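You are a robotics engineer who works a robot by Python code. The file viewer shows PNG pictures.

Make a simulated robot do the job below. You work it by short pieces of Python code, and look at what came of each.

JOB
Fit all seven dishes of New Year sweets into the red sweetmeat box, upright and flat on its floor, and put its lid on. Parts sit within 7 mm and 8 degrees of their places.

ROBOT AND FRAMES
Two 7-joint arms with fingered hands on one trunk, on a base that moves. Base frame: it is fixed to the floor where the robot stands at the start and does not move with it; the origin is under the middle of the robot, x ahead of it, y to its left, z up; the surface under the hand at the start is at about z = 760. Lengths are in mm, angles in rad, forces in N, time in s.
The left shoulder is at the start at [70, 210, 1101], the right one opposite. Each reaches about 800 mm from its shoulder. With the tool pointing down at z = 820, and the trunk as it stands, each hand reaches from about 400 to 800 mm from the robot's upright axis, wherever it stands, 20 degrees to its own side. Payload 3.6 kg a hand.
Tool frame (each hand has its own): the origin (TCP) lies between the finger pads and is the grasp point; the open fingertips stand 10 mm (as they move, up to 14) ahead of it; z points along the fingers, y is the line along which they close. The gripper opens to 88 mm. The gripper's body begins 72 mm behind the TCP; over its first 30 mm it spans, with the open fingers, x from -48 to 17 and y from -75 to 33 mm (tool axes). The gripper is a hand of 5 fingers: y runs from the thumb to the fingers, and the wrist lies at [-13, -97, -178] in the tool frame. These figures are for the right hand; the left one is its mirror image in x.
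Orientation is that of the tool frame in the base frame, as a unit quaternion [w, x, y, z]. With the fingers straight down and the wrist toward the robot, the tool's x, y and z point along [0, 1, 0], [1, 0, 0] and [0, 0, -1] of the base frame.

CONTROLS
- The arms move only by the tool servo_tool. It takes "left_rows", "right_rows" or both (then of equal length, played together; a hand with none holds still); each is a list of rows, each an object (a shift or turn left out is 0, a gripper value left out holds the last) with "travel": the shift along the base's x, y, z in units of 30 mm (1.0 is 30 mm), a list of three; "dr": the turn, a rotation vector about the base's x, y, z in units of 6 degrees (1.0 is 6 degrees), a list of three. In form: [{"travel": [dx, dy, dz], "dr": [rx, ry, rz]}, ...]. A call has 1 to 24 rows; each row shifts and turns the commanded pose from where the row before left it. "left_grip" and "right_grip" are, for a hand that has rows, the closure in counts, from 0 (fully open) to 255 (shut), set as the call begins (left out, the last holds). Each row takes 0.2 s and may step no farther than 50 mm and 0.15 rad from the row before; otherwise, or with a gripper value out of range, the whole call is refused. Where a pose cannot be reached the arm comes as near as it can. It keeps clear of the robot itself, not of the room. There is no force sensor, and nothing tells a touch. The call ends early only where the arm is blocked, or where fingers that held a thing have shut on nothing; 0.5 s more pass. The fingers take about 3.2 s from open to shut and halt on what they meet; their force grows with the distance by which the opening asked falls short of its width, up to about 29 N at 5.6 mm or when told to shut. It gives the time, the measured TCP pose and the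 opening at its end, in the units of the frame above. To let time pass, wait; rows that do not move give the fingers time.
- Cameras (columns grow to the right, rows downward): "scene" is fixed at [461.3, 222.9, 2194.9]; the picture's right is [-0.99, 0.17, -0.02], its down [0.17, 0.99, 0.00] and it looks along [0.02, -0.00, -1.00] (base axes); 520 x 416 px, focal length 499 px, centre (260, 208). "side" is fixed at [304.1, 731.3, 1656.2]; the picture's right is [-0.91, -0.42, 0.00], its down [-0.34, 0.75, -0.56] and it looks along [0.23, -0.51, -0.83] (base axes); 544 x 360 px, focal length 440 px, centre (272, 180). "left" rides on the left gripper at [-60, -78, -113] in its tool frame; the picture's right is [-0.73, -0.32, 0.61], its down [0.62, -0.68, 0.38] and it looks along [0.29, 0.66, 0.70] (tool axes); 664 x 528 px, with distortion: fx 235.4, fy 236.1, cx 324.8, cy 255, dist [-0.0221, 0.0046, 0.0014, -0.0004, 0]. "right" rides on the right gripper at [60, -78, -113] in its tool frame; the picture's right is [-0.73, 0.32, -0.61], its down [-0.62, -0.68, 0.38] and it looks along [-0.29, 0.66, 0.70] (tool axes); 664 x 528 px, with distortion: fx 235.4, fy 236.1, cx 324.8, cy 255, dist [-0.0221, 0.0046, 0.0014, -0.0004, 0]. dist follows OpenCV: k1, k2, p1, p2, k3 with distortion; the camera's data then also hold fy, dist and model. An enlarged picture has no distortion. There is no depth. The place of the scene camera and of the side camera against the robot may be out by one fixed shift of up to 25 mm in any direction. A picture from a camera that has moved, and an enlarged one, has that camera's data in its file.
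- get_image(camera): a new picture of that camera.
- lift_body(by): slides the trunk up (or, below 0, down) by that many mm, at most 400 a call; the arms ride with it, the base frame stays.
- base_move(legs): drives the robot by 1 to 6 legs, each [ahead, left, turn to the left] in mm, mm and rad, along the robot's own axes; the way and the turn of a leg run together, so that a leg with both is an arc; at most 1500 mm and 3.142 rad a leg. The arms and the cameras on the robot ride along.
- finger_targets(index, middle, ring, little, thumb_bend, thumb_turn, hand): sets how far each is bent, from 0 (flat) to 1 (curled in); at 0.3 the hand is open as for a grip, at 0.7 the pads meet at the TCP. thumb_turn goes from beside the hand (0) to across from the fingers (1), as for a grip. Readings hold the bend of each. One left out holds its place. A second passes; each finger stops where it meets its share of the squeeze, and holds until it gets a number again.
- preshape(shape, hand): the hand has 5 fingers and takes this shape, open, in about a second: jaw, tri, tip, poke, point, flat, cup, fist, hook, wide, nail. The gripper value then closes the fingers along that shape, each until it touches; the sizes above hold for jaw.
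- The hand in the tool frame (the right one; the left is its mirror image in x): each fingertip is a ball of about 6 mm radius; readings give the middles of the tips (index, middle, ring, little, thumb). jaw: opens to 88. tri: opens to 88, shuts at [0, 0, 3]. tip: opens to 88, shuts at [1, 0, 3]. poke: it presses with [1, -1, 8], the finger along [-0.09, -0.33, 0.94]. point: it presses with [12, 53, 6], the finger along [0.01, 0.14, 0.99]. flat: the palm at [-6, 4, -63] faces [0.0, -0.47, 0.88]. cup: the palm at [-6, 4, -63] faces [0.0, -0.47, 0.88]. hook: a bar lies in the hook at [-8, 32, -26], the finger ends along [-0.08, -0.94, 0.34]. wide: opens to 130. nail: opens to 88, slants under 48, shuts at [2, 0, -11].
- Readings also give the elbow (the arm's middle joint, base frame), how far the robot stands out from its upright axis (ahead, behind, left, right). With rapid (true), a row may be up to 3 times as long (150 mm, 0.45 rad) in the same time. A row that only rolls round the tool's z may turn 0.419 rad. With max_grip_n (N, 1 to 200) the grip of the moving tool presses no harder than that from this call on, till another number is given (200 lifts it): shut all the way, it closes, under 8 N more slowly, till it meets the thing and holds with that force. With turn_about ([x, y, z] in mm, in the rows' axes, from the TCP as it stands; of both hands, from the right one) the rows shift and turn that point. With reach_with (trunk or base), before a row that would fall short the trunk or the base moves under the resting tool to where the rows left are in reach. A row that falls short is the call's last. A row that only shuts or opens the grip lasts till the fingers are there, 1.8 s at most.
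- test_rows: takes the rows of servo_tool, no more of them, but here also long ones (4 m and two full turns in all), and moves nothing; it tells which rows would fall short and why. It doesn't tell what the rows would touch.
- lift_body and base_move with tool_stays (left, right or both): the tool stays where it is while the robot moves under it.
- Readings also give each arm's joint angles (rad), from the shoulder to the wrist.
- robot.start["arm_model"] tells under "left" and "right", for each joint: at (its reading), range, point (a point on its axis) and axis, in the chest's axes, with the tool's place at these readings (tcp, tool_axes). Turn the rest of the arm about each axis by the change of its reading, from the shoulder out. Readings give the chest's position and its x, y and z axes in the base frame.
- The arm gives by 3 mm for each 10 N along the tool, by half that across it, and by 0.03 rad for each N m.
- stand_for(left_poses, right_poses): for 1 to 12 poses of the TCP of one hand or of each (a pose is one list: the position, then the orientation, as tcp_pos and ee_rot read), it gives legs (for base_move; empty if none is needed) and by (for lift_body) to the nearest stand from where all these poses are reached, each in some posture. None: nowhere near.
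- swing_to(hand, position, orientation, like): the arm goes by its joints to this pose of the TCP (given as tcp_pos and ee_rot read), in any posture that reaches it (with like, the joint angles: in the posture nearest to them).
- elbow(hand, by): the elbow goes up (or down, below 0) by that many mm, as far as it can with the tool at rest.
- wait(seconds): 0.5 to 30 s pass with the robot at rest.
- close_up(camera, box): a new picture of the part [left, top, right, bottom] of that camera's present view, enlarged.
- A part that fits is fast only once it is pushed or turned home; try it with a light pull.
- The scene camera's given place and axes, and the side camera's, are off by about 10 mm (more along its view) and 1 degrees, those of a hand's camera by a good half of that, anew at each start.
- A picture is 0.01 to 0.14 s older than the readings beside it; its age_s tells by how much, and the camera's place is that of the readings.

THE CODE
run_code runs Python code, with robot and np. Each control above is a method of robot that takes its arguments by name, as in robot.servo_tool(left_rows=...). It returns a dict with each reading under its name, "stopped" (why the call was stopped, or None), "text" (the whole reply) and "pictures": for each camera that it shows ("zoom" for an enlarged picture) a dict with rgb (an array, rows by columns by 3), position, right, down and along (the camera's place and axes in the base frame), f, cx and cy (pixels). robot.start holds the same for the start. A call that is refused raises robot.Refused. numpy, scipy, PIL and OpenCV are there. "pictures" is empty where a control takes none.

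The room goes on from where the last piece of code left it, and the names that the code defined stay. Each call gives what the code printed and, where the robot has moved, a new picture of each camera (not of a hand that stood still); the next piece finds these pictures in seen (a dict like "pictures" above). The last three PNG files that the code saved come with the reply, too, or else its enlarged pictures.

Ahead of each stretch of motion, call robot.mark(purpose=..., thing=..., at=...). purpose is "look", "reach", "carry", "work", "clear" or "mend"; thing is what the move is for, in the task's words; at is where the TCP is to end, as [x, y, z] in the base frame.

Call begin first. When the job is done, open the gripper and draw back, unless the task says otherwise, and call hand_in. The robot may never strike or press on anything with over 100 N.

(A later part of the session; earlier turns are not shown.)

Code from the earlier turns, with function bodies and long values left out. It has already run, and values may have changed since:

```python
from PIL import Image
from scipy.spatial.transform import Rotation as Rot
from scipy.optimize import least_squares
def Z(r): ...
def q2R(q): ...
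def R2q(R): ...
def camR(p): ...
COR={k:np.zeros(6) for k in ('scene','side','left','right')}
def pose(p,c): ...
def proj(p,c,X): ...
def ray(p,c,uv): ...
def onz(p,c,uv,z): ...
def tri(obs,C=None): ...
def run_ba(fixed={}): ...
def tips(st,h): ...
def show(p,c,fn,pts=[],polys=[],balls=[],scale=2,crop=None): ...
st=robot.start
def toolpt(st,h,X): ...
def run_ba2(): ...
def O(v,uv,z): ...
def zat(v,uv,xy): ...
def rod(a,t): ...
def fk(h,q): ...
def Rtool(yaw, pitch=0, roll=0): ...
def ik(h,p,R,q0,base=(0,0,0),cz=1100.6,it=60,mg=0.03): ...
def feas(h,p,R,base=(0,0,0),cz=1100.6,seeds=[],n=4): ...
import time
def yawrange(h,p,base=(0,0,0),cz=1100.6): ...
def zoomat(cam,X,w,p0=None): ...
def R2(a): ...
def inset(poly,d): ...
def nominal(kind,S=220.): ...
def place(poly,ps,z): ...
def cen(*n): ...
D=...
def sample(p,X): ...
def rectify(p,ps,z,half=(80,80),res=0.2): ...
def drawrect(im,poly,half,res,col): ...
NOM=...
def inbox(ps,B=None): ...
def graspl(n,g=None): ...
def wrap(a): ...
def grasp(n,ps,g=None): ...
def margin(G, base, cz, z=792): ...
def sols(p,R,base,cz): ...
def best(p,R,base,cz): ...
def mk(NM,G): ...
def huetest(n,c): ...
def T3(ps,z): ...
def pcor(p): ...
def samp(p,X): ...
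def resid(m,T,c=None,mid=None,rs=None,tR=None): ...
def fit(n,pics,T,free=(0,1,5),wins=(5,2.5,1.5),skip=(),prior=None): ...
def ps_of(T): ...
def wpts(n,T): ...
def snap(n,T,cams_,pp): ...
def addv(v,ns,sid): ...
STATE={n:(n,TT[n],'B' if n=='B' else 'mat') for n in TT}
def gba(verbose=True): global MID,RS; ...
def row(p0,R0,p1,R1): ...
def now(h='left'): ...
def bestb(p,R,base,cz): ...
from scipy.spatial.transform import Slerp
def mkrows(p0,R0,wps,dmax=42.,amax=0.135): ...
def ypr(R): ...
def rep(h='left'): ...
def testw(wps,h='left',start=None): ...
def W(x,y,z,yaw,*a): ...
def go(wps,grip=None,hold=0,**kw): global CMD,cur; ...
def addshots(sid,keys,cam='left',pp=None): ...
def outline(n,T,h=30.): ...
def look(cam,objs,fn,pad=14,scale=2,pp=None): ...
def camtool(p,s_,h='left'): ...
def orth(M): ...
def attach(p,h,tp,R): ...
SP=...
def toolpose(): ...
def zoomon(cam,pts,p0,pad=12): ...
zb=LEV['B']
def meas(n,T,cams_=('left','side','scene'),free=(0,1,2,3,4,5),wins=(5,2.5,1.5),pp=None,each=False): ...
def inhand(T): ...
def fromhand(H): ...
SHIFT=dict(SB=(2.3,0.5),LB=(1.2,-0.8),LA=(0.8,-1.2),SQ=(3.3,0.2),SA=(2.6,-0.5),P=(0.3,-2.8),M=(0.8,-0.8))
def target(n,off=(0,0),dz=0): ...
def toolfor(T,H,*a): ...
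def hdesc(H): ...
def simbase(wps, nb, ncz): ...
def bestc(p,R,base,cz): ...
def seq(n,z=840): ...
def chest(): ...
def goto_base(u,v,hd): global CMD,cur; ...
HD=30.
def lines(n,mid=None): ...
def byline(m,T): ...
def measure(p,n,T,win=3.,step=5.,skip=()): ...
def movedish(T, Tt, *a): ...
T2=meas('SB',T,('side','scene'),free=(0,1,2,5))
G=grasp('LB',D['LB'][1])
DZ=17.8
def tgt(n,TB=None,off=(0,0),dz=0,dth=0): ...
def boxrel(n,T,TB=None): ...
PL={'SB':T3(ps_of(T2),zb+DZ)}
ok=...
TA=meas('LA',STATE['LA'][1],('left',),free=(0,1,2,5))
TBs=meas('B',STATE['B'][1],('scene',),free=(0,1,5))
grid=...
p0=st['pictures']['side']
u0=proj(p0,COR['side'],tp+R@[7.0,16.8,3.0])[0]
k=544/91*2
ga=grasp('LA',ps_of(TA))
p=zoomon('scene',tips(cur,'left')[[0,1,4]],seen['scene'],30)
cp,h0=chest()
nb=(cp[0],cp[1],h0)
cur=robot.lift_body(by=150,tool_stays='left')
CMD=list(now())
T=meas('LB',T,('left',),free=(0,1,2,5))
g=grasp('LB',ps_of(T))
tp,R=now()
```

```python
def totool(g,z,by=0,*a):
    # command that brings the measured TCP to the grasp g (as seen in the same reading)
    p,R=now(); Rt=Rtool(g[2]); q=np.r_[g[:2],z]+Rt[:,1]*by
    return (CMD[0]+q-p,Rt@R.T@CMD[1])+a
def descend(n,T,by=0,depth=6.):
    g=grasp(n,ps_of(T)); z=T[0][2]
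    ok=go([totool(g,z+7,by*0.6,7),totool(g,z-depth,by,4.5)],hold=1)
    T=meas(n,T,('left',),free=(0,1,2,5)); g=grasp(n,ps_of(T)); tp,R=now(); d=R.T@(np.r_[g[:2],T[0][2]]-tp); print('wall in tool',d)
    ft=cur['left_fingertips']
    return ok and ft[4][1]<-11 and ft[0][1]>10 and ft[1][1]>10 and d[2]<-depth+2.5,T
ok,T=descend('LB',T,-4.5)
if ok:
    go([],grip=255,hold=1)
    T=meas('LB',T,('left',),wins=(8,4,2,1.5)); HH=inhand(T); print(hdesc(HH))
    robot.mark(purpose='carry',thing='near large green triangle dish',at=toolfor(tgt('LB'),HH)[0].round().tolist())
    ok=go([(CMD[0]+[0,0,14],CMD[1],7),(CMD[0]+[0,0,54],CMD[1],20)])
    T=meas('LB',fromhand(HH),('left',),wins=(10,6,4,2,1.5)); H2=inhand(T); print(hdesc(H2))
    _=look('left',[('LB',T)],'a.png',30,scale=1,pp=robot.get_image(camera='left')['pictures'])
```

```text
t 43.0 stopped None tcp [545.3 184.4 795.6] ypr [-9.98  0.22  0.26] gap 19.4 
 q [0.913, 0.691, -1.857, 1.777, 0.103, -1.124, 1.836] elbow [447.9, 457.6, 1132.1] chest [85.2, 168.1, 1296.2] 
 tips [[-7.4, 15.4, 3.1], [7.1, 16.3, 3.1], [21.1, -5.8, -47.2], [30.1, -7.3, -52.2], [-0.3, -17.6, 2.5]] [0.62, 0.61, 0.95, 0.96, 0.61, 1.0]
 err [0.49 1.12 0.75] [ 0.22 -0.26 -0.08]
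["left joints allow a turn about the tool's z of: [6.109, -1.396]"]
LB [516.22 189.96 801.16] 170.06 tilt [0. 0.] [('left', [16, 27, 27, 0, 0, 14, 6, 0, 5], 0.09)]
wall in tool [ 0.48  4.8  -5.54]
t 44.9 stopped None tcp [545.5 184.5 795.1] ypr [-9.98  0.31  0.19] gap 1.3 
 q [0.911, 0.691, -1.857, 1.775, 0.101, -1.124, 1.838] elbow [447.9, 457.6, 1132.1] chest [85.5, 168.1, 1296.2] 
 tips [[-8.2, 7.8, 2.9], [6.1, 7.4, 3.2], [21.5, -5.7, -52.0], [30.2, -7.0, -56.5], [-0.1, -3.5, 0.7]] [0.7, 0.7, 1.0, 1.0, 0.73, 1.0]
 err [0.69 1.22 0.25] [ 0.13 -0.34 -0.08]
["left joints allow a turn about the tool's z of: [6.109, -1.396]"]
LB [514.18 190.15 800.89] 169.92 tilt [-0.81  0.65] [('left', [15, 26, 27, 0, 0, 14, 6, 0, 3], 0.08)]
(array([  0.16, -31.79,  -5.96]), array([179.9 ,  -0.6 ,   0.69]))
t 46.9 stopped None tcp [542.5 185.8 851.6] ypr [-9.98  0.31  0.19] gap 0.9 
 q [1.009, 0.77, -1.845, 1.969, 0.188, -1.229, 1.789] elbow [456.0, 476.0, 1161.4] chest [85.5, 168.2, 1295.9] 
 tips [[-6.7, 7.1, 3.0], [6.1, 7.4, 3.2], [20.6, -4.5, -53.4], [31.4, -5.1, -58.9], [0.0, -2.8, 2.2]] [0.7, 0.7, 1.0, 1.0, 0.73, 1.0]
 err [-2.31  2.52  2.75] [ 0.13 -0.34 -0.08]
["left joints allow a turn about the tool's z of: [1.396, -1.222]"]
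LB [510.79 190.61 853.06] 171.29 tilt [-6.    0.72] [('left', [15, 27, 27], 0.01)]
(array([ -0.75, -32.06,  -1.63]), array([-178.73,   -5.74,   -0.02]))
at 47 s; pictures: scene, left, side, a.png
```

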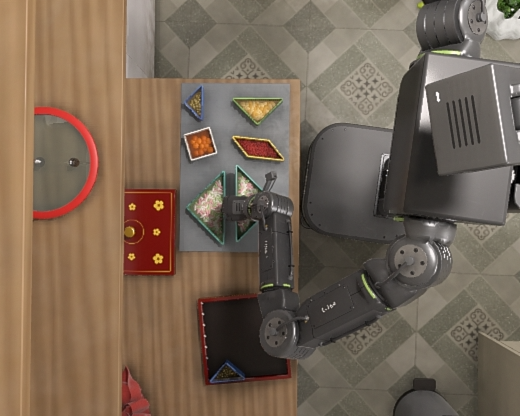

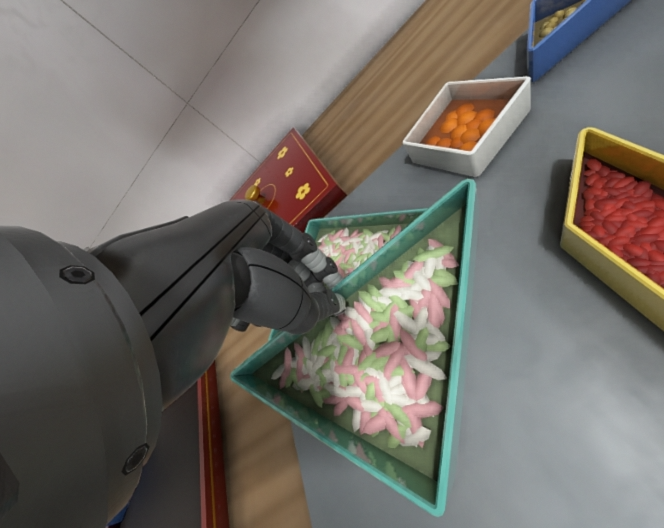

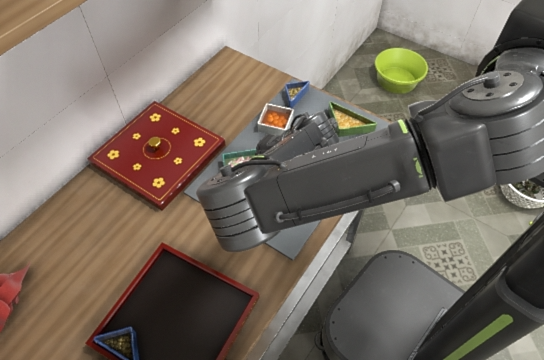

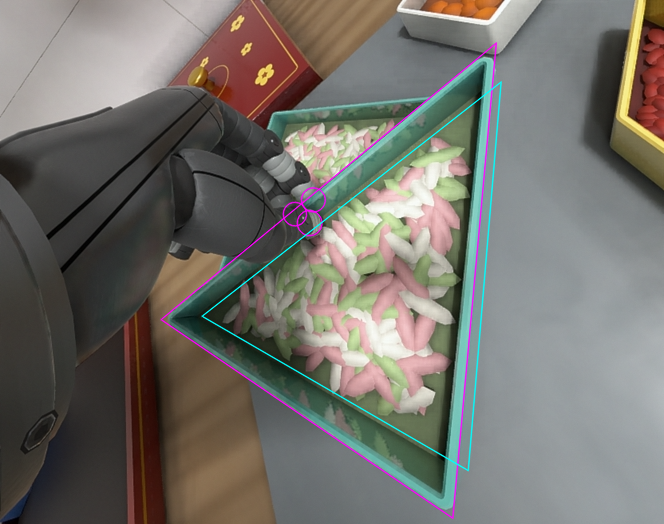

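```python
def sag(H,deg):
    # extra turn of the held dish about the pinch line, body going down
    s=1 if H[0][1]>0 else -1; Rr=rod([1,0,0],np.radians(deg)*s); c=np.array([0,1.,3.]); return c+Rr@(H[0]-c),Rr@H[1]
def lerp(a,b,s,z=None):
    p=a[0]*(1-s)+b[0]*s
    if z is not None: p[2]=z
    return (p,Slerp([0,1],Rot.from_matrix([a[1],b[1]]))(s).as_matrix())
def see(n,H,wins=(6,3,1.5)):
    pp=robot.get_image(camera='left')['pictures']
    T=meas(n,fromhand(H),('left',),wins=wins,pp=pp); TB=meas('B',STATE['B'][1],('left',),free=(0,1,2,5),wins=(4,1.5),pp=pp)
    if np.linalg.norm(TB[0]-STATE['B'][1][0])>3: print('box fit doubtful'); TB=STATE['B'][1]
    print('  hand',hdesc(inhand(T)),'rel',boxrel(n,T,TB)); return T,TB
CMD=[(CMD[0]+now()[0])/2,CMD[1]]
SHIFT['LB']=(1.2,-1.0)
Hp=sag(H2,2.5); print(hdesc(Hp))
w=toolfor(tgt('LB',None,(-7,-1),37),Hp); print(w[0],ypr(w[1]))
t0=time.time()
ok=go([lerp(CMD,w,0.8,848)+(48,),w+(42,)])
T,TB=see('LB',Hp,(8,4,1.5)); HH=inhand(T); print(time.time()-t0)
rel=boxrel('LB',T,TB)
if ok and abs(rel[0]+6)<6 and abs(rel[1]+2)<5 and abs(rel[3])<4:
    ok=go([movedish(T,tgt('LB',TB,(-6,-0.5),29),12),movedish(T,tgt('LB',TB,(-5,-0.5),4),9)])
    T,TB=see('LB',HH); HH=inhand(T)
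```

```text
(array([ -0.75, -32.23,  -0.19]), array([-178.72,   -8.24,    0.04]))
[686.03 552.01 836.85] [-5.09 -8.24 -0.14]
t 49.9 stopped None tcp [686.3 549.9 838.1] ypr [-5.19 -8.03  0.04] gap 1.4 
 q [1.218, 1.204, -2.08, 1.173, 1.634, -0.253, 0.272] elbow [405.8, 577.6, 1236.0] chest [85.8, 170.5, 1294.8] 
 tips [[-6.7, 7.1, 3.0], [8.6, 7.0, 2.1], [20.5, -3.6, -54.6], [31.4, -5.1, -58.9], [0.5, -4.2, 1.4]] [0.7, 0.7, 1.0, 1.0, 0.72, 1.0]
 err [ 0.27 -2.11  1.25] [ 0.17 -0.22 -0.14]
["left joints allow a turn about the tool's z of: [0.0, 0.0]"]
LB [655.01 551.   844.44] 176.18 tilt [ 3.93 -1.41] [('left', [15, 27, 27], 0.06)]
B [586.92 559.76 787.52] -4.01 tilt [0. 0.] [('left', [0, 9, 0, 1], 0.04)]
  hand (array([ -1.74, -31.84,  -1.91]), array([-178.58,   -4.01,   -0.9 ])) rel [-5.85 -3.69 39.12  0.19]
8.493879079818726
t 51.2 stopped None tcp [688.6 553.8 813.1] ypr [-5.22 -3.85 -0.99] gap 1.9 
 q [0.995, 1.155, -1.883, 1.047, 1.876, -0.154, -0.012] elbow [402.5, 571.6, 1207.5] chest [81.5, 168.6, 1296.6] 
 tips [[-5.8, 8.0, 3.0], [6.7, 5.8, 2.1], [20.5, -3.6, -54.6], [31.4, -5.1, -58.9], [1.5, -3.5, 1.2]] [0.7, 0.71, 1.0, 1.0, 0.72, 1.0]
 err [ 1.05 -0.39  9.18] [ 0.18 -0.36  0.15]
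["left joints allow a turn about the tool's z of: [0.0, 0.0]"]
LB [654.35 555.99 834.37] 177.88 tilt [ 10.74 -10.47] [('left', [15, 1, 26], 0.05)]
B [586.56 561.   787.4 ] -3.87 tilt [0. 0.] [('left', [0, 8, 4], 0.0)]
  hand (array([ -1.26, -35.65, -18.9 ]), array([-175.8 ,    7.28,  -11.03])) rel [-8.34  2.12 29.18  1.75]
at 51 s; pictures: scene, left, side, 317_zoom.png, 320_zoom.png, 321_zoom.png
```

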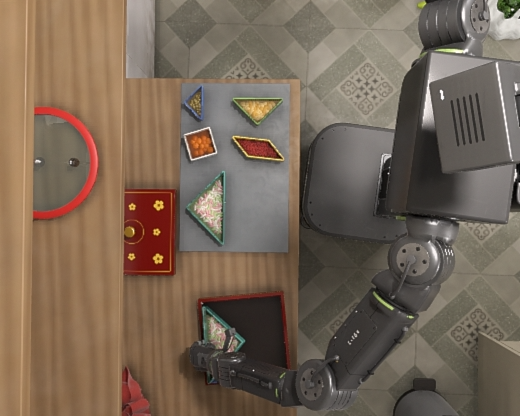

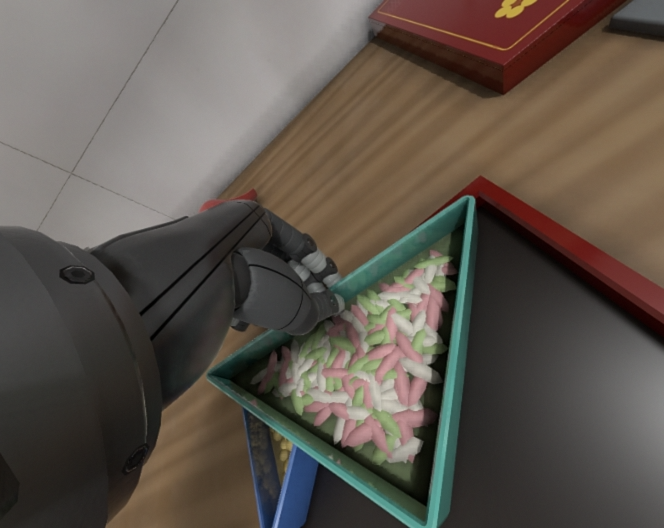

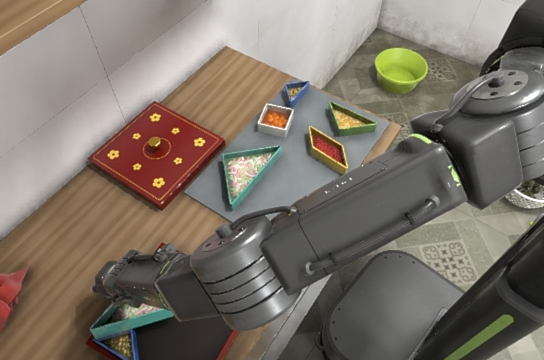

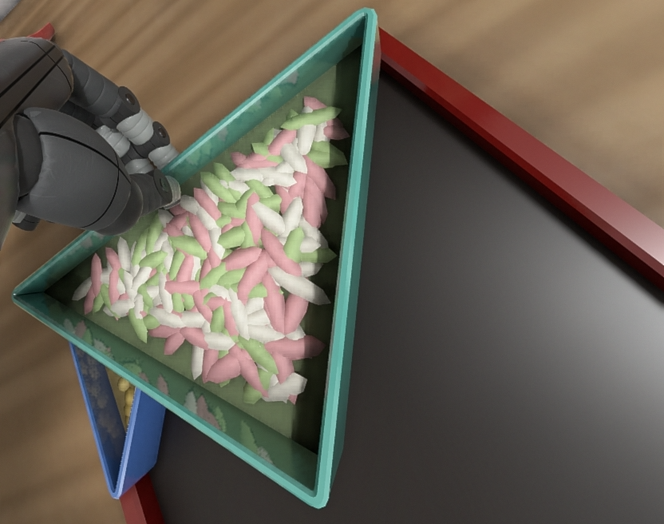

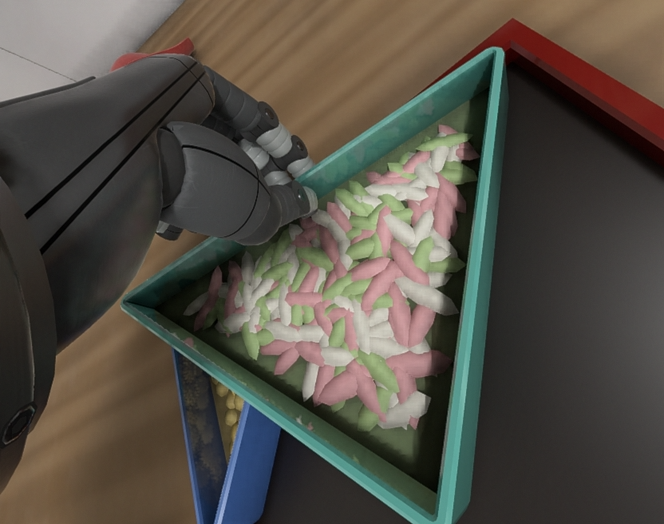

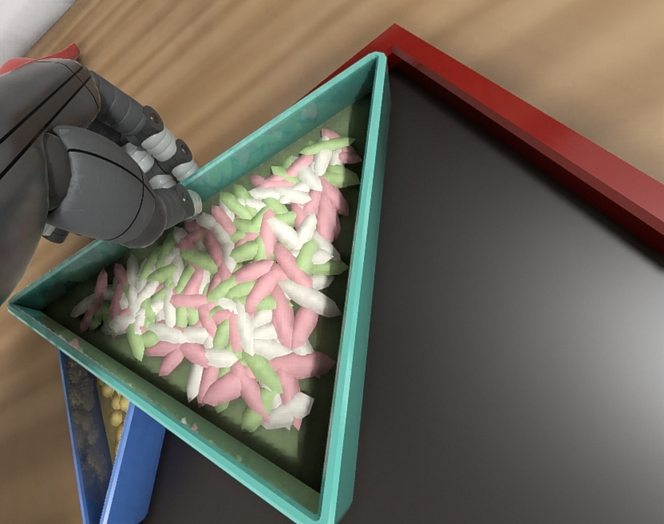

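```python
robot.mark(purpose='mend',thing='near large green triangle dish',at=[689,552,832])
ok=go([(CMD[0]+[0,0,28],CMD[1],14)])
T,TB=see('LB',HH,(8,4,1.5)); HH=inhand(T)
Ts=meas('SB',PL['SB'],('left',),free=(0,1,5)); print(boxrel('SB',Ts,TB))
def gaps(n,T,others,TB=None):
    # clearances of the dish's bottom outline to the box walls and to placed dishes
    TB=TB or STATE['B'][1]; b=ps_of(TB); pl=inset(nominal(D[n][0]),3.85)
    Xw=np.c_[pl,np.full(len(pl),-HD)]@T[1].T+T[0]; X=(Xw[:,:2]-b[:2])@R2(b[2])
    o={'z':(Xw[:,2]-(TB[0][2]+DZ-HD)).round(1).tolist(),'far':111-3.15-X[:,0].max(),'near':111-3.15+X[:,0].min(),'left':111-3.15-X[:,1].max(),'right':111-3.15+X[:,1].min()}
    b0=ps_of(STATE['B'][1])
    for k in others:
        Y=(place(inset(nominal(D[k][0]),3.85),ps_of(PL[k]),0)[:,:2]-b0[:2])@R2(b0[2]); best_=-99
        for A_,B_ in ((X,Y),(Y,X)):
            for i in range(len(A_)):
                e=A_[(i+1)%len(A_)]-A_[i]; m=np.array([e[1],-e[0]])/np.linalg.norm(e); best_=max(best_,((B_-A_[i])@m).min())
        o[k]=best_-6.3
    return {k:(v if k=='z' else round(float(v),1)) for k,v in o.items() if k=='z' or v<15}
print(gaps('LB',T,['SB'],TB))
plan=[tgt('LB',TB,(3,-3.5),33),tgt('LB',TB,(3,-3.5),24),tgt('LB',TB,(-1.8,-2.8),16),tgt('LB',TB,(-1.8,-2.8),3),tgt('LB',TB)]
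for Tt in plan: print(gaps('LB',Tt,['SB'],TB))
wps=[movedish(T,Tt) for Tt in plan]; print(wps[0][0],ypr(wps[0][1]),testw(wps))
```

```text
t 52.9 stopped None tcp [687.8 552.  832.3] ypr [-5.24 -4.24 -1.25] gap 1.2 
 q [1.152, 1.213, -2.035, 1.162, 1.66, -0.159, 0.239] elbow [405.3, 581.2, 1230.0] chest [86.3, 169.0, 1295.3] 
 tips [[-6.9, 7.3, 3.0], [7.5, 6.8, 2.5], [20.5, -3.6, -54.6], [31.4, -5.1, -58.9], [-0.5, -2.6, 1.6]] [0.69, 0.7, 1.0, 1.0, 0.72, 1.0]
 err [ 0.25 -2.19  0.38] [-0.04  0.06  0.15]
["left joints allow a turn about the tool's z of: [0.0, 0.0]"]
LB [652.17 549.65 857.18] -177.37 tilt [17.38 -5.49] [('left', [16, 1, 26, 0, 0, 0, 1], 0.01)]
B [585.68 559.57 786.76] -3.67 tilt [0. 0.] [('left', [0, 9, 1], 0.0)]
  hand (array([ -6.08, -37.01, -22.07]), array([-171.02,   12.99,   -7.19])) rel [-10.98  -4.5   52.61   6.29]
SB [648.   647.82 804.65] -93.62 tilt [0. 0.] [('left', [13, 10, 0, 0, 8, 0, 0, 1], 0.02)]
[1.55 0.4  0.09 0.04]
{'z': [33.3, 55.4, 74.5], 'far': 9.8, 'left': 7.6, 'right': 8.8, 'SB': -18.2}
{'z': [33.0, 33.0, 33.0], 'far': -2.5, 'left': 11.6, 'right': 2.6, 'SB': 6.4}
{'z': [24.0, 24.0, 24.0], 'far': -2.5, 'left': 11.6, 'right': 2.6, 'SB': 6.4}
{'z': [16.0, 16.0, 16.0], 'far': 2.3, 'left': 10.9, 'right': 3.3, 'SB': 2.5}
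{'z': [3.0, 3.0, 3.0], 'far': 2.3, 'left': 10.9, 'right': 3.3, 'SB': 2.5}
{'z': [0.0, 0.0, 0.0], 'far': 0.5, 'left': 8.1, 'right': 6.1, 'SB': 1.8}
[703.86 548.24 824.19] [-11.34  13.95  -5.15] every row is in reach
at 53 s; pictures: scene, right, left, side, 325_zoom.png, 326_zoom.png, 328_zoom.png
```

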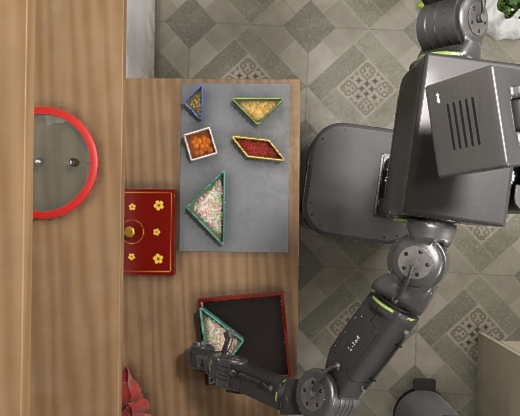

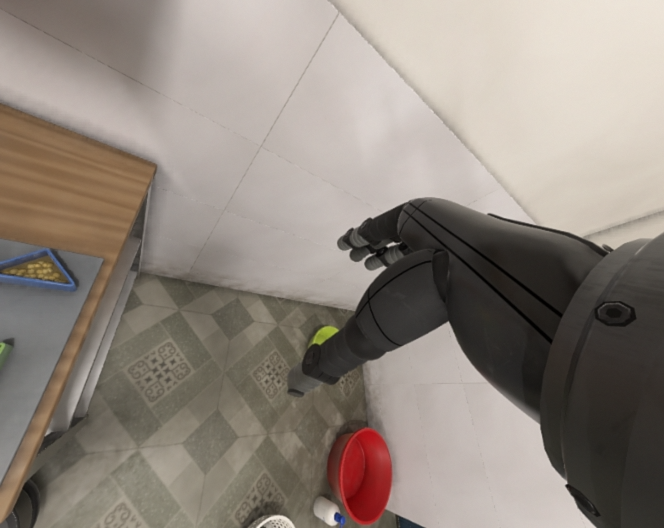

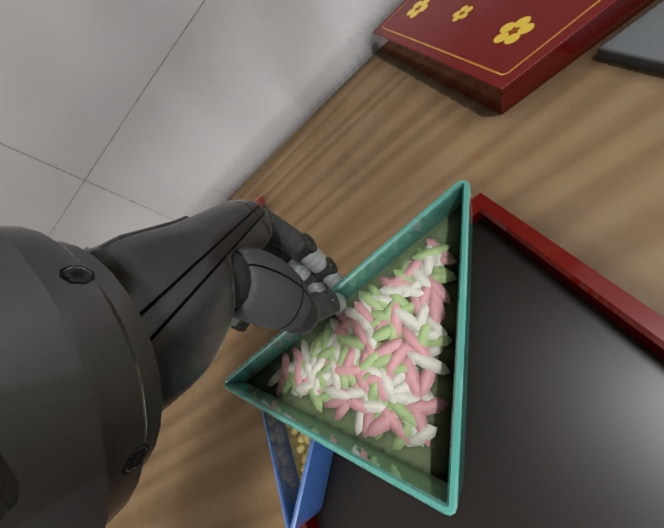

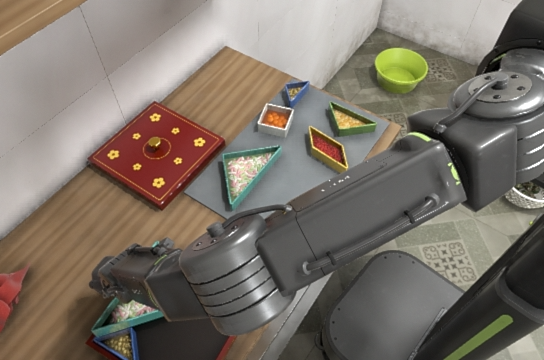

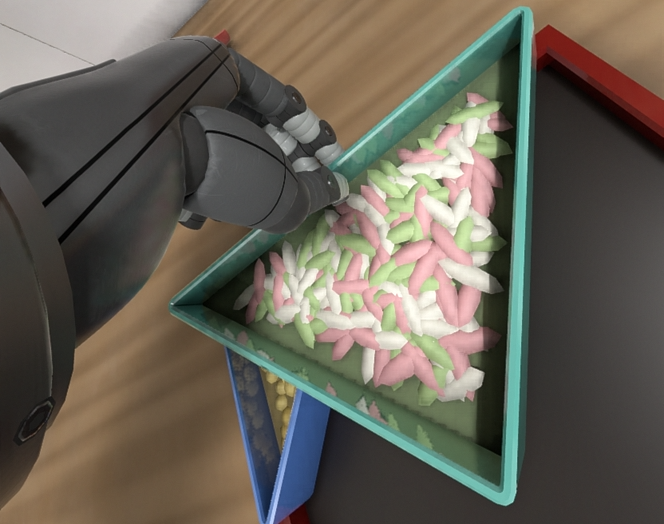

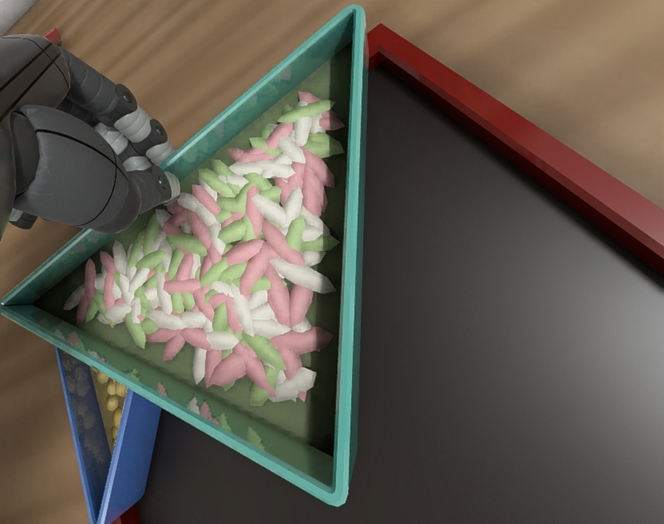

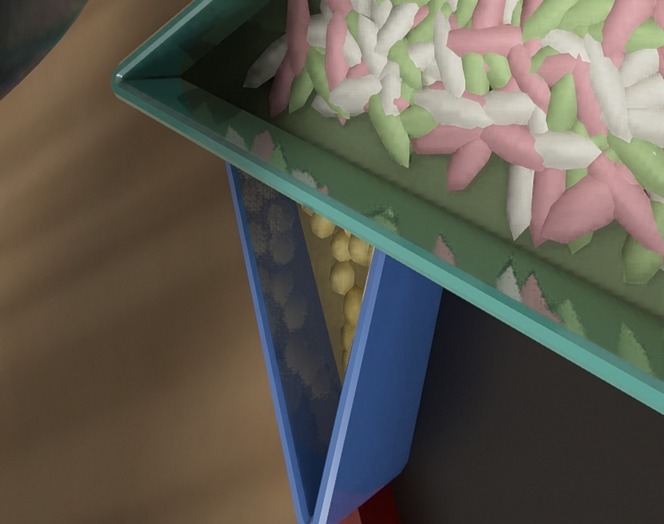

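```python
def turn(H,rx,ry,rz=0):
    Rr=Rot.from_rotvec(np.radians([rx,ry,rz])).as_matrix(); c=np.array([0,1.,3.]); return c+Rr@(H[0]-c),Rr@H[1]
def score(ms,T):
    return sum(np.sqrt(np.bincount(m['i'][np.abs(resid(m,T))<0.45],minlength=1)).sum() for m in ms if len(m['i']))
def joint(n,T,pics,stat,wins=(2.5,1.5),free=(0,1,2,3,4,5)):
    dc=np.zeros(6); free=list(free)
    for win in wins:
        for p in pics+[s_[2] for s_ in stat]:
            if p['cam']=='left': p['dc']=dc
        ms=[measure(p,n,T,win) for p in pics]; ss=[(measure(p,k,Tk,win),Tk) for k,Tk,p in stat]
        def mkT(x):
            v=np.zeros(6); v[free]=x[6:]; return T[0]+v[:3],Rot.from_rotvec(np.radians(v[3:])).as_matrix()@T[1]
        def f(x):
            Tn=mkT(x); e=np.concatenate([resid(m,Tn,COR[m['p']['cam']]+(x[:6] if m['p']['cam']=='left' else 0)) for m in ms]+[resid(m,Tk,COR['left']+x[:6]) for m,Tk in ss])
            return np.r_[np.sign(e)*np.sqrt(np.log1p((e/0.4)**2))*0.8,x[:6]/[.9,.9,.9,.15,.15,.15],x[6:]/20]
        s_=least_squares(f,np.r_[dc,np.zeros(len(free))],max_nfev=25); dc=s_.x[:6]; T=mkT(s_.x)
    print('  ',[(m['p']['cam'],np.bincount(m['i'][np.abs(resid(m,T))<0.5],minlength=3).tolist()) for m in ms],[(m['n'],len(m['i'])) for m,_ in ss],'dc',dc)
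    return T,dc
def see(n,H,multi=False,free=(0,1,2,3,4,5),T0=None,fn=None):
    global DCL,PICS
    pp={c:robot.get_image(camera=c)['pictures'][c] for c in ('left','side','scene')}
    T0=T0 or fromhand(H); pts=np.concatenate(outline(n,T0)+[wpts(n,T0)])
    pics=[p for p in (zoomon(c,pts,pp[c],28 if c=='left' else 6) for c in pp) if p is not None]
    c=[]
    for rx,ry in ([(a,b) for a in (-8,-4,0,4,8) for b in (-6,0,6)] if multi else [(0,0),(4,0),(-4,0)]):
        Tc,info,ms=fit(n,pics[:1],fromhand(turn(H,rx,ry)) if H else T0,free=free,wins=(5,2.5,1.5))
        ms+=[measure(p,n,Tc,2.) for p in pics[1:]]
        c.append((score(ms[:1],Tc)+0.5*sum(np.sqrt(np.bincount(m['i'],minlength=1)).sum() for m in ms[1:]),Tc))
        if not H: break
    T=max(c,key=lambda a:a[0])[1]
    stat=[(k,Tk,p) for k,Tk in [('B',STATE['B'][1])]+[(k,PL[k]) for k in PL if k!=n] for p in snap(k,Tk,['left'],pp)]
    T,dc=joint(n,T,pics,stat,free=free); PICS=pics
    t0_,R0_=pose(pics[0],COR['left']); t1_,R1_=pose(pics[0],COR['left']+dc); Rd=R0_@R1_.T
    Hn=inhand((t0_+Rd@(T[0]-t1_),Rd@T[1]))
    print(n,'hand',hdesc(Hn),'rel',boxrel(n,T),'tilt',np.degrees(T[1][:2,2]),'\n  ',gaps(n,T,[k for k in PL if k!=n]))
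    if fn:
        ims=[show(p,pcor(p),None,polys=outline(n,T),scale=1) for p in pics]; h=max(i.shape[0] for i in ims)
        Image.fromarray(np.hstack([np.pad(i,((0,h-i.shape[0]),(0,0),(0,0))) for i in ims])).save(fn)
    return T,Hn
T,HH=see('LB',H2,multi=True,fn='a.png')
```

```text
[('left', [16, 27, 18]), ('side', [9, 23, 1, 0, 9, 0, 0, 8]), ('scene', [12, 7, 24, 0, 0, 13, 0, 0, 7])] [('B', 10), ('SB', 32)] dc [-0.58  0.08  0.85  0.09 -0.03  0.05]
LB hand (array([ -3.24, -32.3 ,  -3.26]), array([-175.67,   -4.51,   -3.41])) rel [-3.26 -2.9  33.08  2.91] tilt [-0.3  -2.49] 
   {'z': [28.9, 37.6, 32.8], 'far': -0.1, 'left': 8.0, 'right': 6.8, 'SB': -5.0}
at 53 s; pictures: a.png
```

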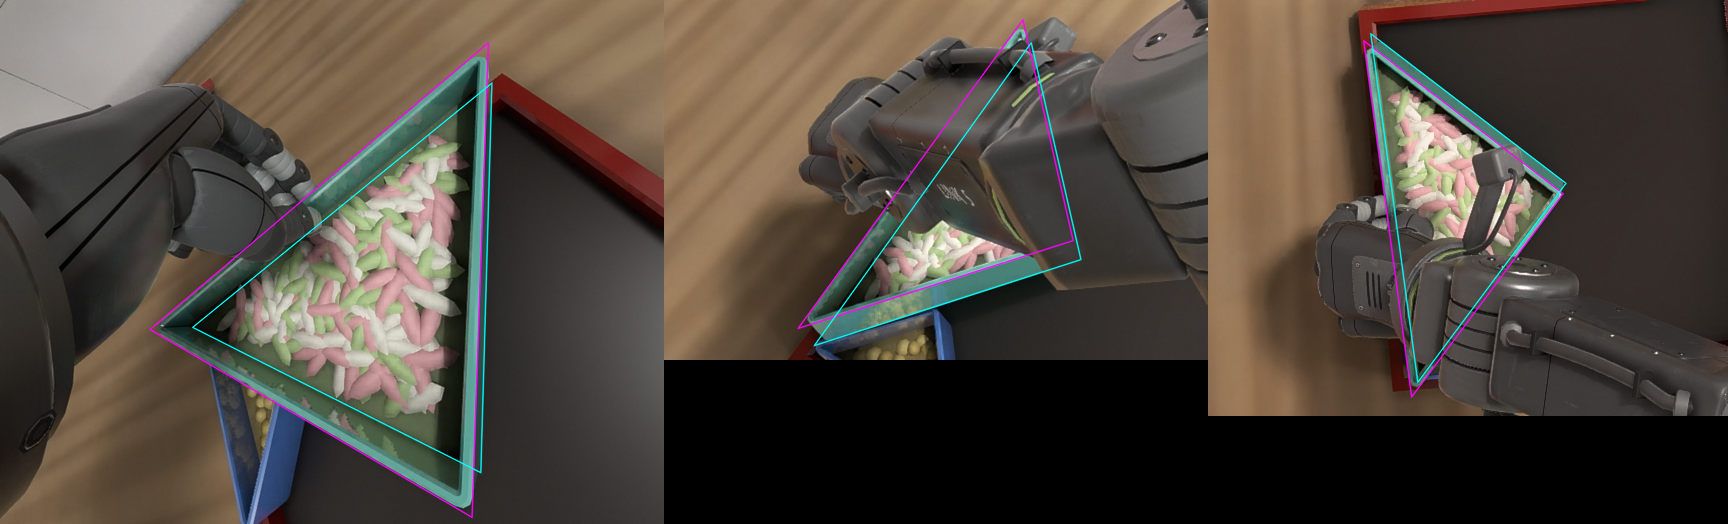

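```python
robot.mark(purpose='carry',thing='near large green triangle dish',at=toolfor(tgt('LB'),HH)[0].round().tolist())
ok=go([movedish(T,tgt('LB',None,(2,-3.2),35,-0.3),8),movedish(T,tgt('LB',None,(1,-3.2),26,-0.3),6),movedish(T,tgt('LB',None,(-1.5,-2.8),17,-0.3),6)])
T,HH=see('LB',HH,fn='a.png')
```

```text
t 54.3 stopped None tcp [692.  550.  818.5] ypr [-8.84 -4.24 -4.07] gap 1.2 
 q [0.876, 1.171, -1.669, 1.021, 2.145, -0.25, -0.393] elbow [397.0, 578.7, 1200.2] chest [86.4, 169.1, 1295.3] 
 tips [[-6.9, 7.3, 3.0], [7.5, 6.8, 2.5], [20.5, -3.6, -54.6], [31.4, -5.1, -58.9], [-0.5, -2.6, 1.6]] [0.69, 0.7, 1.0, 1.0, 0.72, 1.0]
 err [ 1.59 -1.76  2.79] [-0.35  0.05 -0.03]
["left joints allow a turn about the tool's z of: [0.0, 0.0]"]
   [('left', [16, 27, 27]), ('side', [10, 24, 4, 0, 6, 0, 0, 7]), ('scene', [12, 8, 26, 0, 0, 14, 0, 0, 7])] [('B', 9), ('SB', 33)] dc [0.22 0.76 1.85 0.09 0.08 0.1 ]
LB hand (array([ -3.34, -32.39,  -3.15]), array([-175.82,   -4.75,   -3.62])) rel [ 0.68 -3.38 17.77 -0.69] tilt [-0.2   0.16] 
   {'z': [18.1, 17.6, 17.5], 'far': -0.3, 'left': 11.0, 'right': 3.3, 'SB': 3.6}
at 54 s; pictures: scene, left, side, a.png
```

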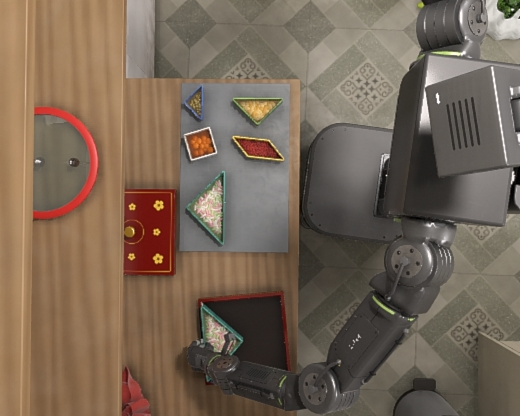

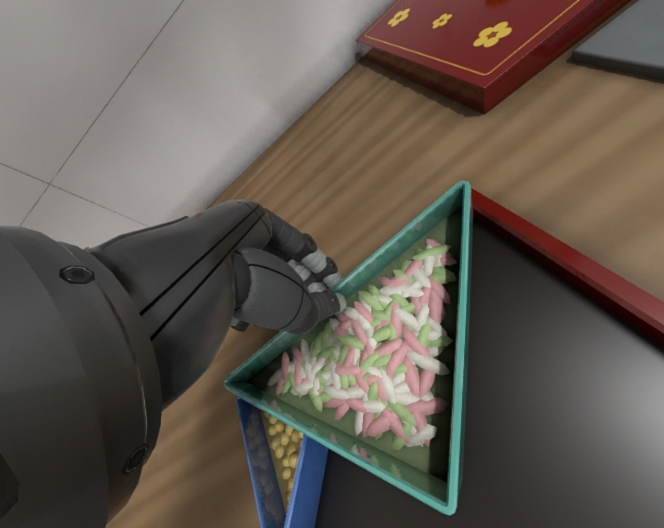

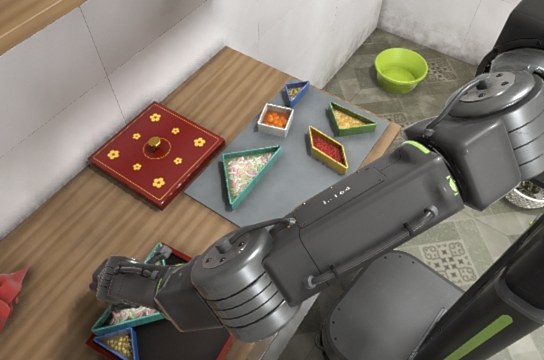

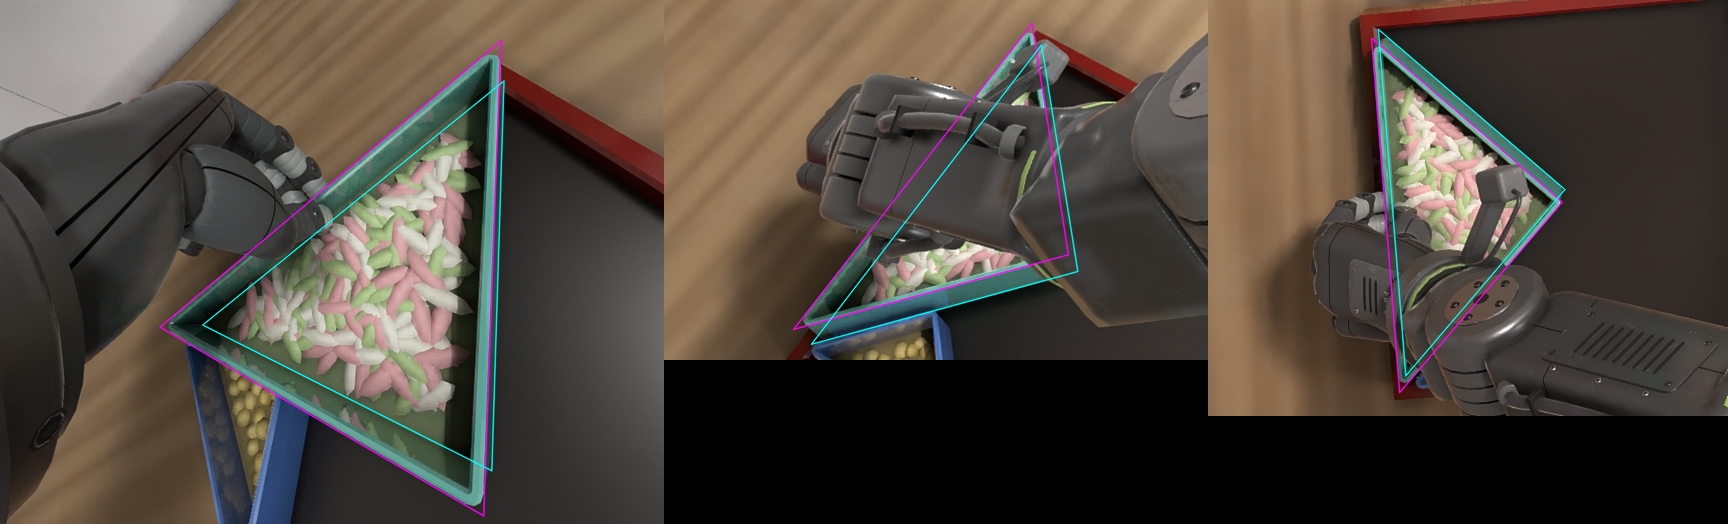

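```python
ok=go([movedish(T,tgt('LB',None,(-1.8,-2.3),14),4),movedish(T,tgt('LB',None,(-1.8,-2.3),7),4),movedish(T,tgt('LB',None,(-0.3,0),0.5),3.5)])
T,HH=see('LB',HH,fn='a.png')
```

```text
t 56.9 stopped None tcp [692.3 552.9 798.4] ypr [-8.02 -4.38 -3.64] gap 1.4 
 q [0.798, 1.117, -1.592, 0.932, 2.196, -0.255, -0.469] elbow [396.7, 566.2, 1180.6] chest [86.0, 168.6, 1295.3] 
 tips [[-6.9, 7.3, 3.0], [6.4, 6.2, 2.5], [20.5, -3.6, -54.6], [31.4, -5.1, -58.9], [0.0, -4.3, 2.4]] [0.7, 0.7, 1.0, 1.0, 0.72, 1.0]
 err [ 1.44 -1.57  0.08] [-0.06 -0.08  0.06]
["left joints allow a turn about the tool's z of: [0.349, 0.0]"]
   [('left', [16, 27, 18]), ('side', [10, 26, 3, 0, 7]), ('scene', [11, 4, 26, 0, 0, 14, 0, 0, 7])] [('B', 9), ('SB', 40)] dc [-1.11  0.37  0.13  0.02 -0.    0.05]
LB hand (array([ -3.25, -32.57,  -3.5 ]), array([-175.85,   -4.85,   -3.08])) rel [ 0.36 -0.26  0.3   0.16] tilt [-0.21  0.22] 
   {'z': [0.8, 0.1, 0.0], 'far': 1.0, 'left': 7.4, 'right': 6.9, 'SB': 0.6}
at 57 s; pictures: scene, left, side, a.png
```

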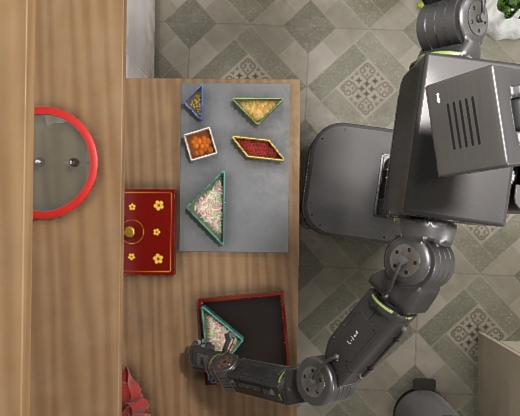

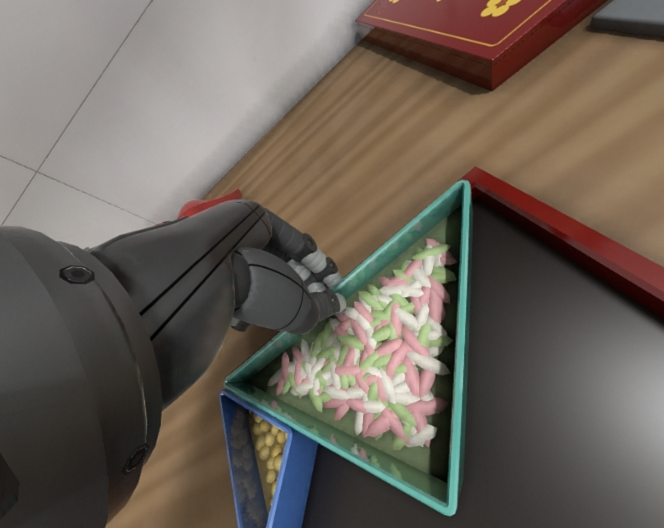

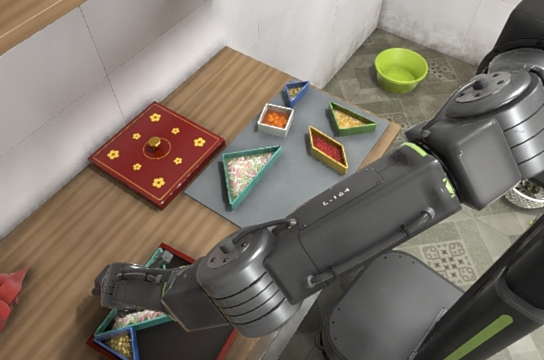

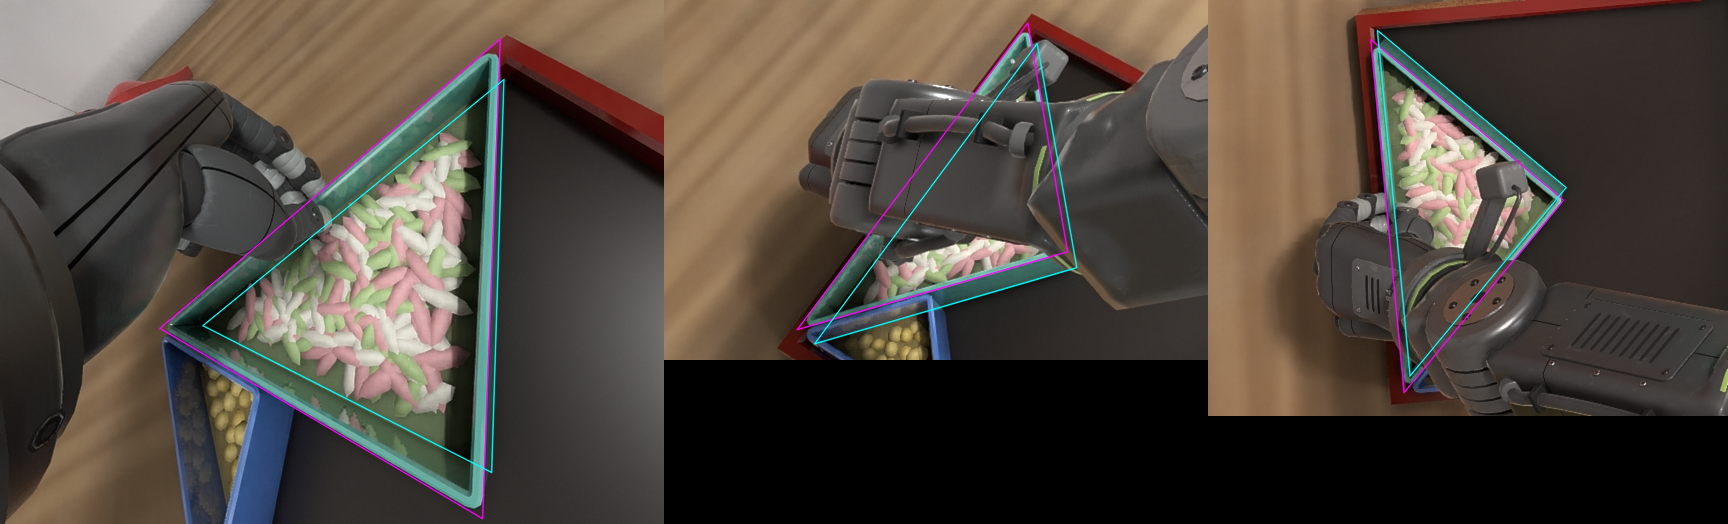

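```python
NAME=dict(LB='near large green triangle dish',LA='far large green triangle dish',SQ='white square dish',SA='second small blue triangle dish',P='yellow parallelogram dish',M='medium green triangle dish')
def leave(n):
    robot.mark(purpose='clear',thing=NAME[n],at=(now()[0]+[0,0,36]).round().tolist())
    ok=go([],grip=200,hold=1); ft=cur['left_fingertips']
    return ok and ft[4][1]<-12 and ft[0][1]>12
def approach(n,via=[]):
    G=grasp(n,D[n][1]); robot.mark(purpose='reach',thing=NAME[n],at=[float(G[0]),float(G[1]),795])
    up=(CMD[0]+[0,0,36],CMD[1],22); end=W(*G[:2],822,G[2],34)
    wps=[(CMD[0]+[0,0,14],CMD[1],7),up]+via+[lerp(via[-1] if via else up,end,0.85,834),end]
    tx=testw(wps+[W(*G[:2],794,G[2])]); print(tx)
    if 'every' not in tx: return False,None
    ok=go(wps,hold=1)
    T=meas(n,STATE[n][1],('left',),free=(0,1,2,5)); print(D[n][1]); g=grasp(n,ps_of(T)); tp,R=now(); print('wall in tool',R.T@(np.r_[g[:2],T[0][2]]-tp))
    return ok and np.linalg.norm(T[0]-STATE[n][1][0])<3.5,T
def survey(cams_=('scene','side')):
    pp={c:robot.get_image(camera=c)['pictures'][c] for c in cams_}
    TB,info,ms=fit('B',snap('B',STATE['B'][1],cams_,pp),STATE['B'][1],wins=(3,1.5)); print('box',ps_of(TB),[a[1] for a in info])
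    for k in PL:
        Tk,info,ms=fit(k,snap(k,PL[k],cams_,pp),PL[k],wins=(2.5,1.2),skip=range(len(nominal(D[k][0])),12))
        good=sum(len(m['i']) for m in ms)>25
        if good: PL[k]=Tk
        print(k,boxrel(k,Tk),good,[a[1] for a in info],gaps(k,PL[k],[j for j in PL if j!=k]))
    return TB
ok=go([movedish(T,tgt('LB',None,(-0.1,-0.2),0.3))])
PL['LB']=tgt('LB')
if leave('LB'):
    ok,T=approach('LA'); survey()
```

```text
t 57.4 stopped None tcp [693.  552.4 799.2] ypr [-7.85 -4.38 -3.63] gap 1.4 
 q [0.801, 1.115, -1.593, 0.93, 2.192, -0.257, -0.464] elbow [397.0, 566.8, 1181.3] chest [85.8, 168.8, 1295.3] 
 tips [[-6.9, 7.3, 3.0], [6.4, 6.2, 2.5], [20.5, -3.6, -54.6], [31.4, -5.1, -58.9], [0.0, -4.3, 2.4]] [0.7, 0.7, 1.0, 1.0, 0.72, 1.0]
 err [ 1.44 -0.97  1.01] [-0.27 -0.29  0.39]
["left joints allow a turn about the tool's z of: [0.0, 0.0]"]
t 59.0 stopped None tcp [691.4 551.7 797.9] ypr [-7.85 -4.47 -3.56] gap 19.0 
 q [0.801, 1.11, -1.592, 0.923, 2.194, -0.26, -0.466] elbow [398.3, 565.0, 1181.6] chest [85.9, 168.7, 1295.3] 
 tips [[-6.9, 15.4, 3.7], [6.5, 15.4, 3.3], [21.0, -6.2, -47.1], [30.3, -7.6, -54.6], [-0.3, -16.3, 3.4]] [0.62, 0.62, 0.96, 0.98, 0.62, 1.0]
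 err [-0.16 -1.67 -0.29] [-0.19 -0.21  0.38]
["left joints allow a turn about the tool's z of: [0.0, 0.0]"]
every row is in reach
t 63.3 stopped None tcp [586.1 188.5 823.9] ypr [-9.66  0.16  0.01] gap 19.0 
 q [0.871, 0.749, -1.655, 1.763, 0.194, -1.087, 1.632] elbow [445.3, 478.0, 1133.3] chest [84.5, 168.5, 1294.7] 
 tips [[-6.9, 15.4, 3.7], [6.5, 15.4, 3.3], [20.8, -5.9, -46.0], [30.6, -6.2, -51.8], [-0.3, -16.3, 3.4]] [0.62, 0.62, 0.95, 0.96, 0.61, 1.0]
 err [ 0.87 -1.46  1.9 ] [-0.01 -0.16  0.04]
["left joints allow a turn about the tool's z of: [1.222, -1.92]"]
LA [672.76 179.78 693.07] -9.67 tilt [0. 0.] [('left', [0, 0, 0, 1], 0.0)]
[619.12 184.17  -9.69]
wall in tool [  5.92  52.14 130.98]
box [586.98 560.49  -3.79] [[6, 16, 23, 23], [10, 23, 23, 5]]
SB [ 1.04  0.02 -0.   -0.08] True [[17, 12, 12], [13, 10, 12]] {'z': [0.0, 0.0, 0.0], 'far': 6.1, 'left': 1.6, 'LB': 2.2}
LB [ 0.85 -0.5  -0.    0.13] True [[20, 27, 27], [20, 27, 27]] {'z': [0.0, 0.0, 0.0], 'far': 0.6, 'left': 7.6, 'right': 6.7, 'SB': 1.4}
at 63 s; pictures: scene, left, side, 370_zoom.png, 371_zoom.png, 372_zoom.png
```

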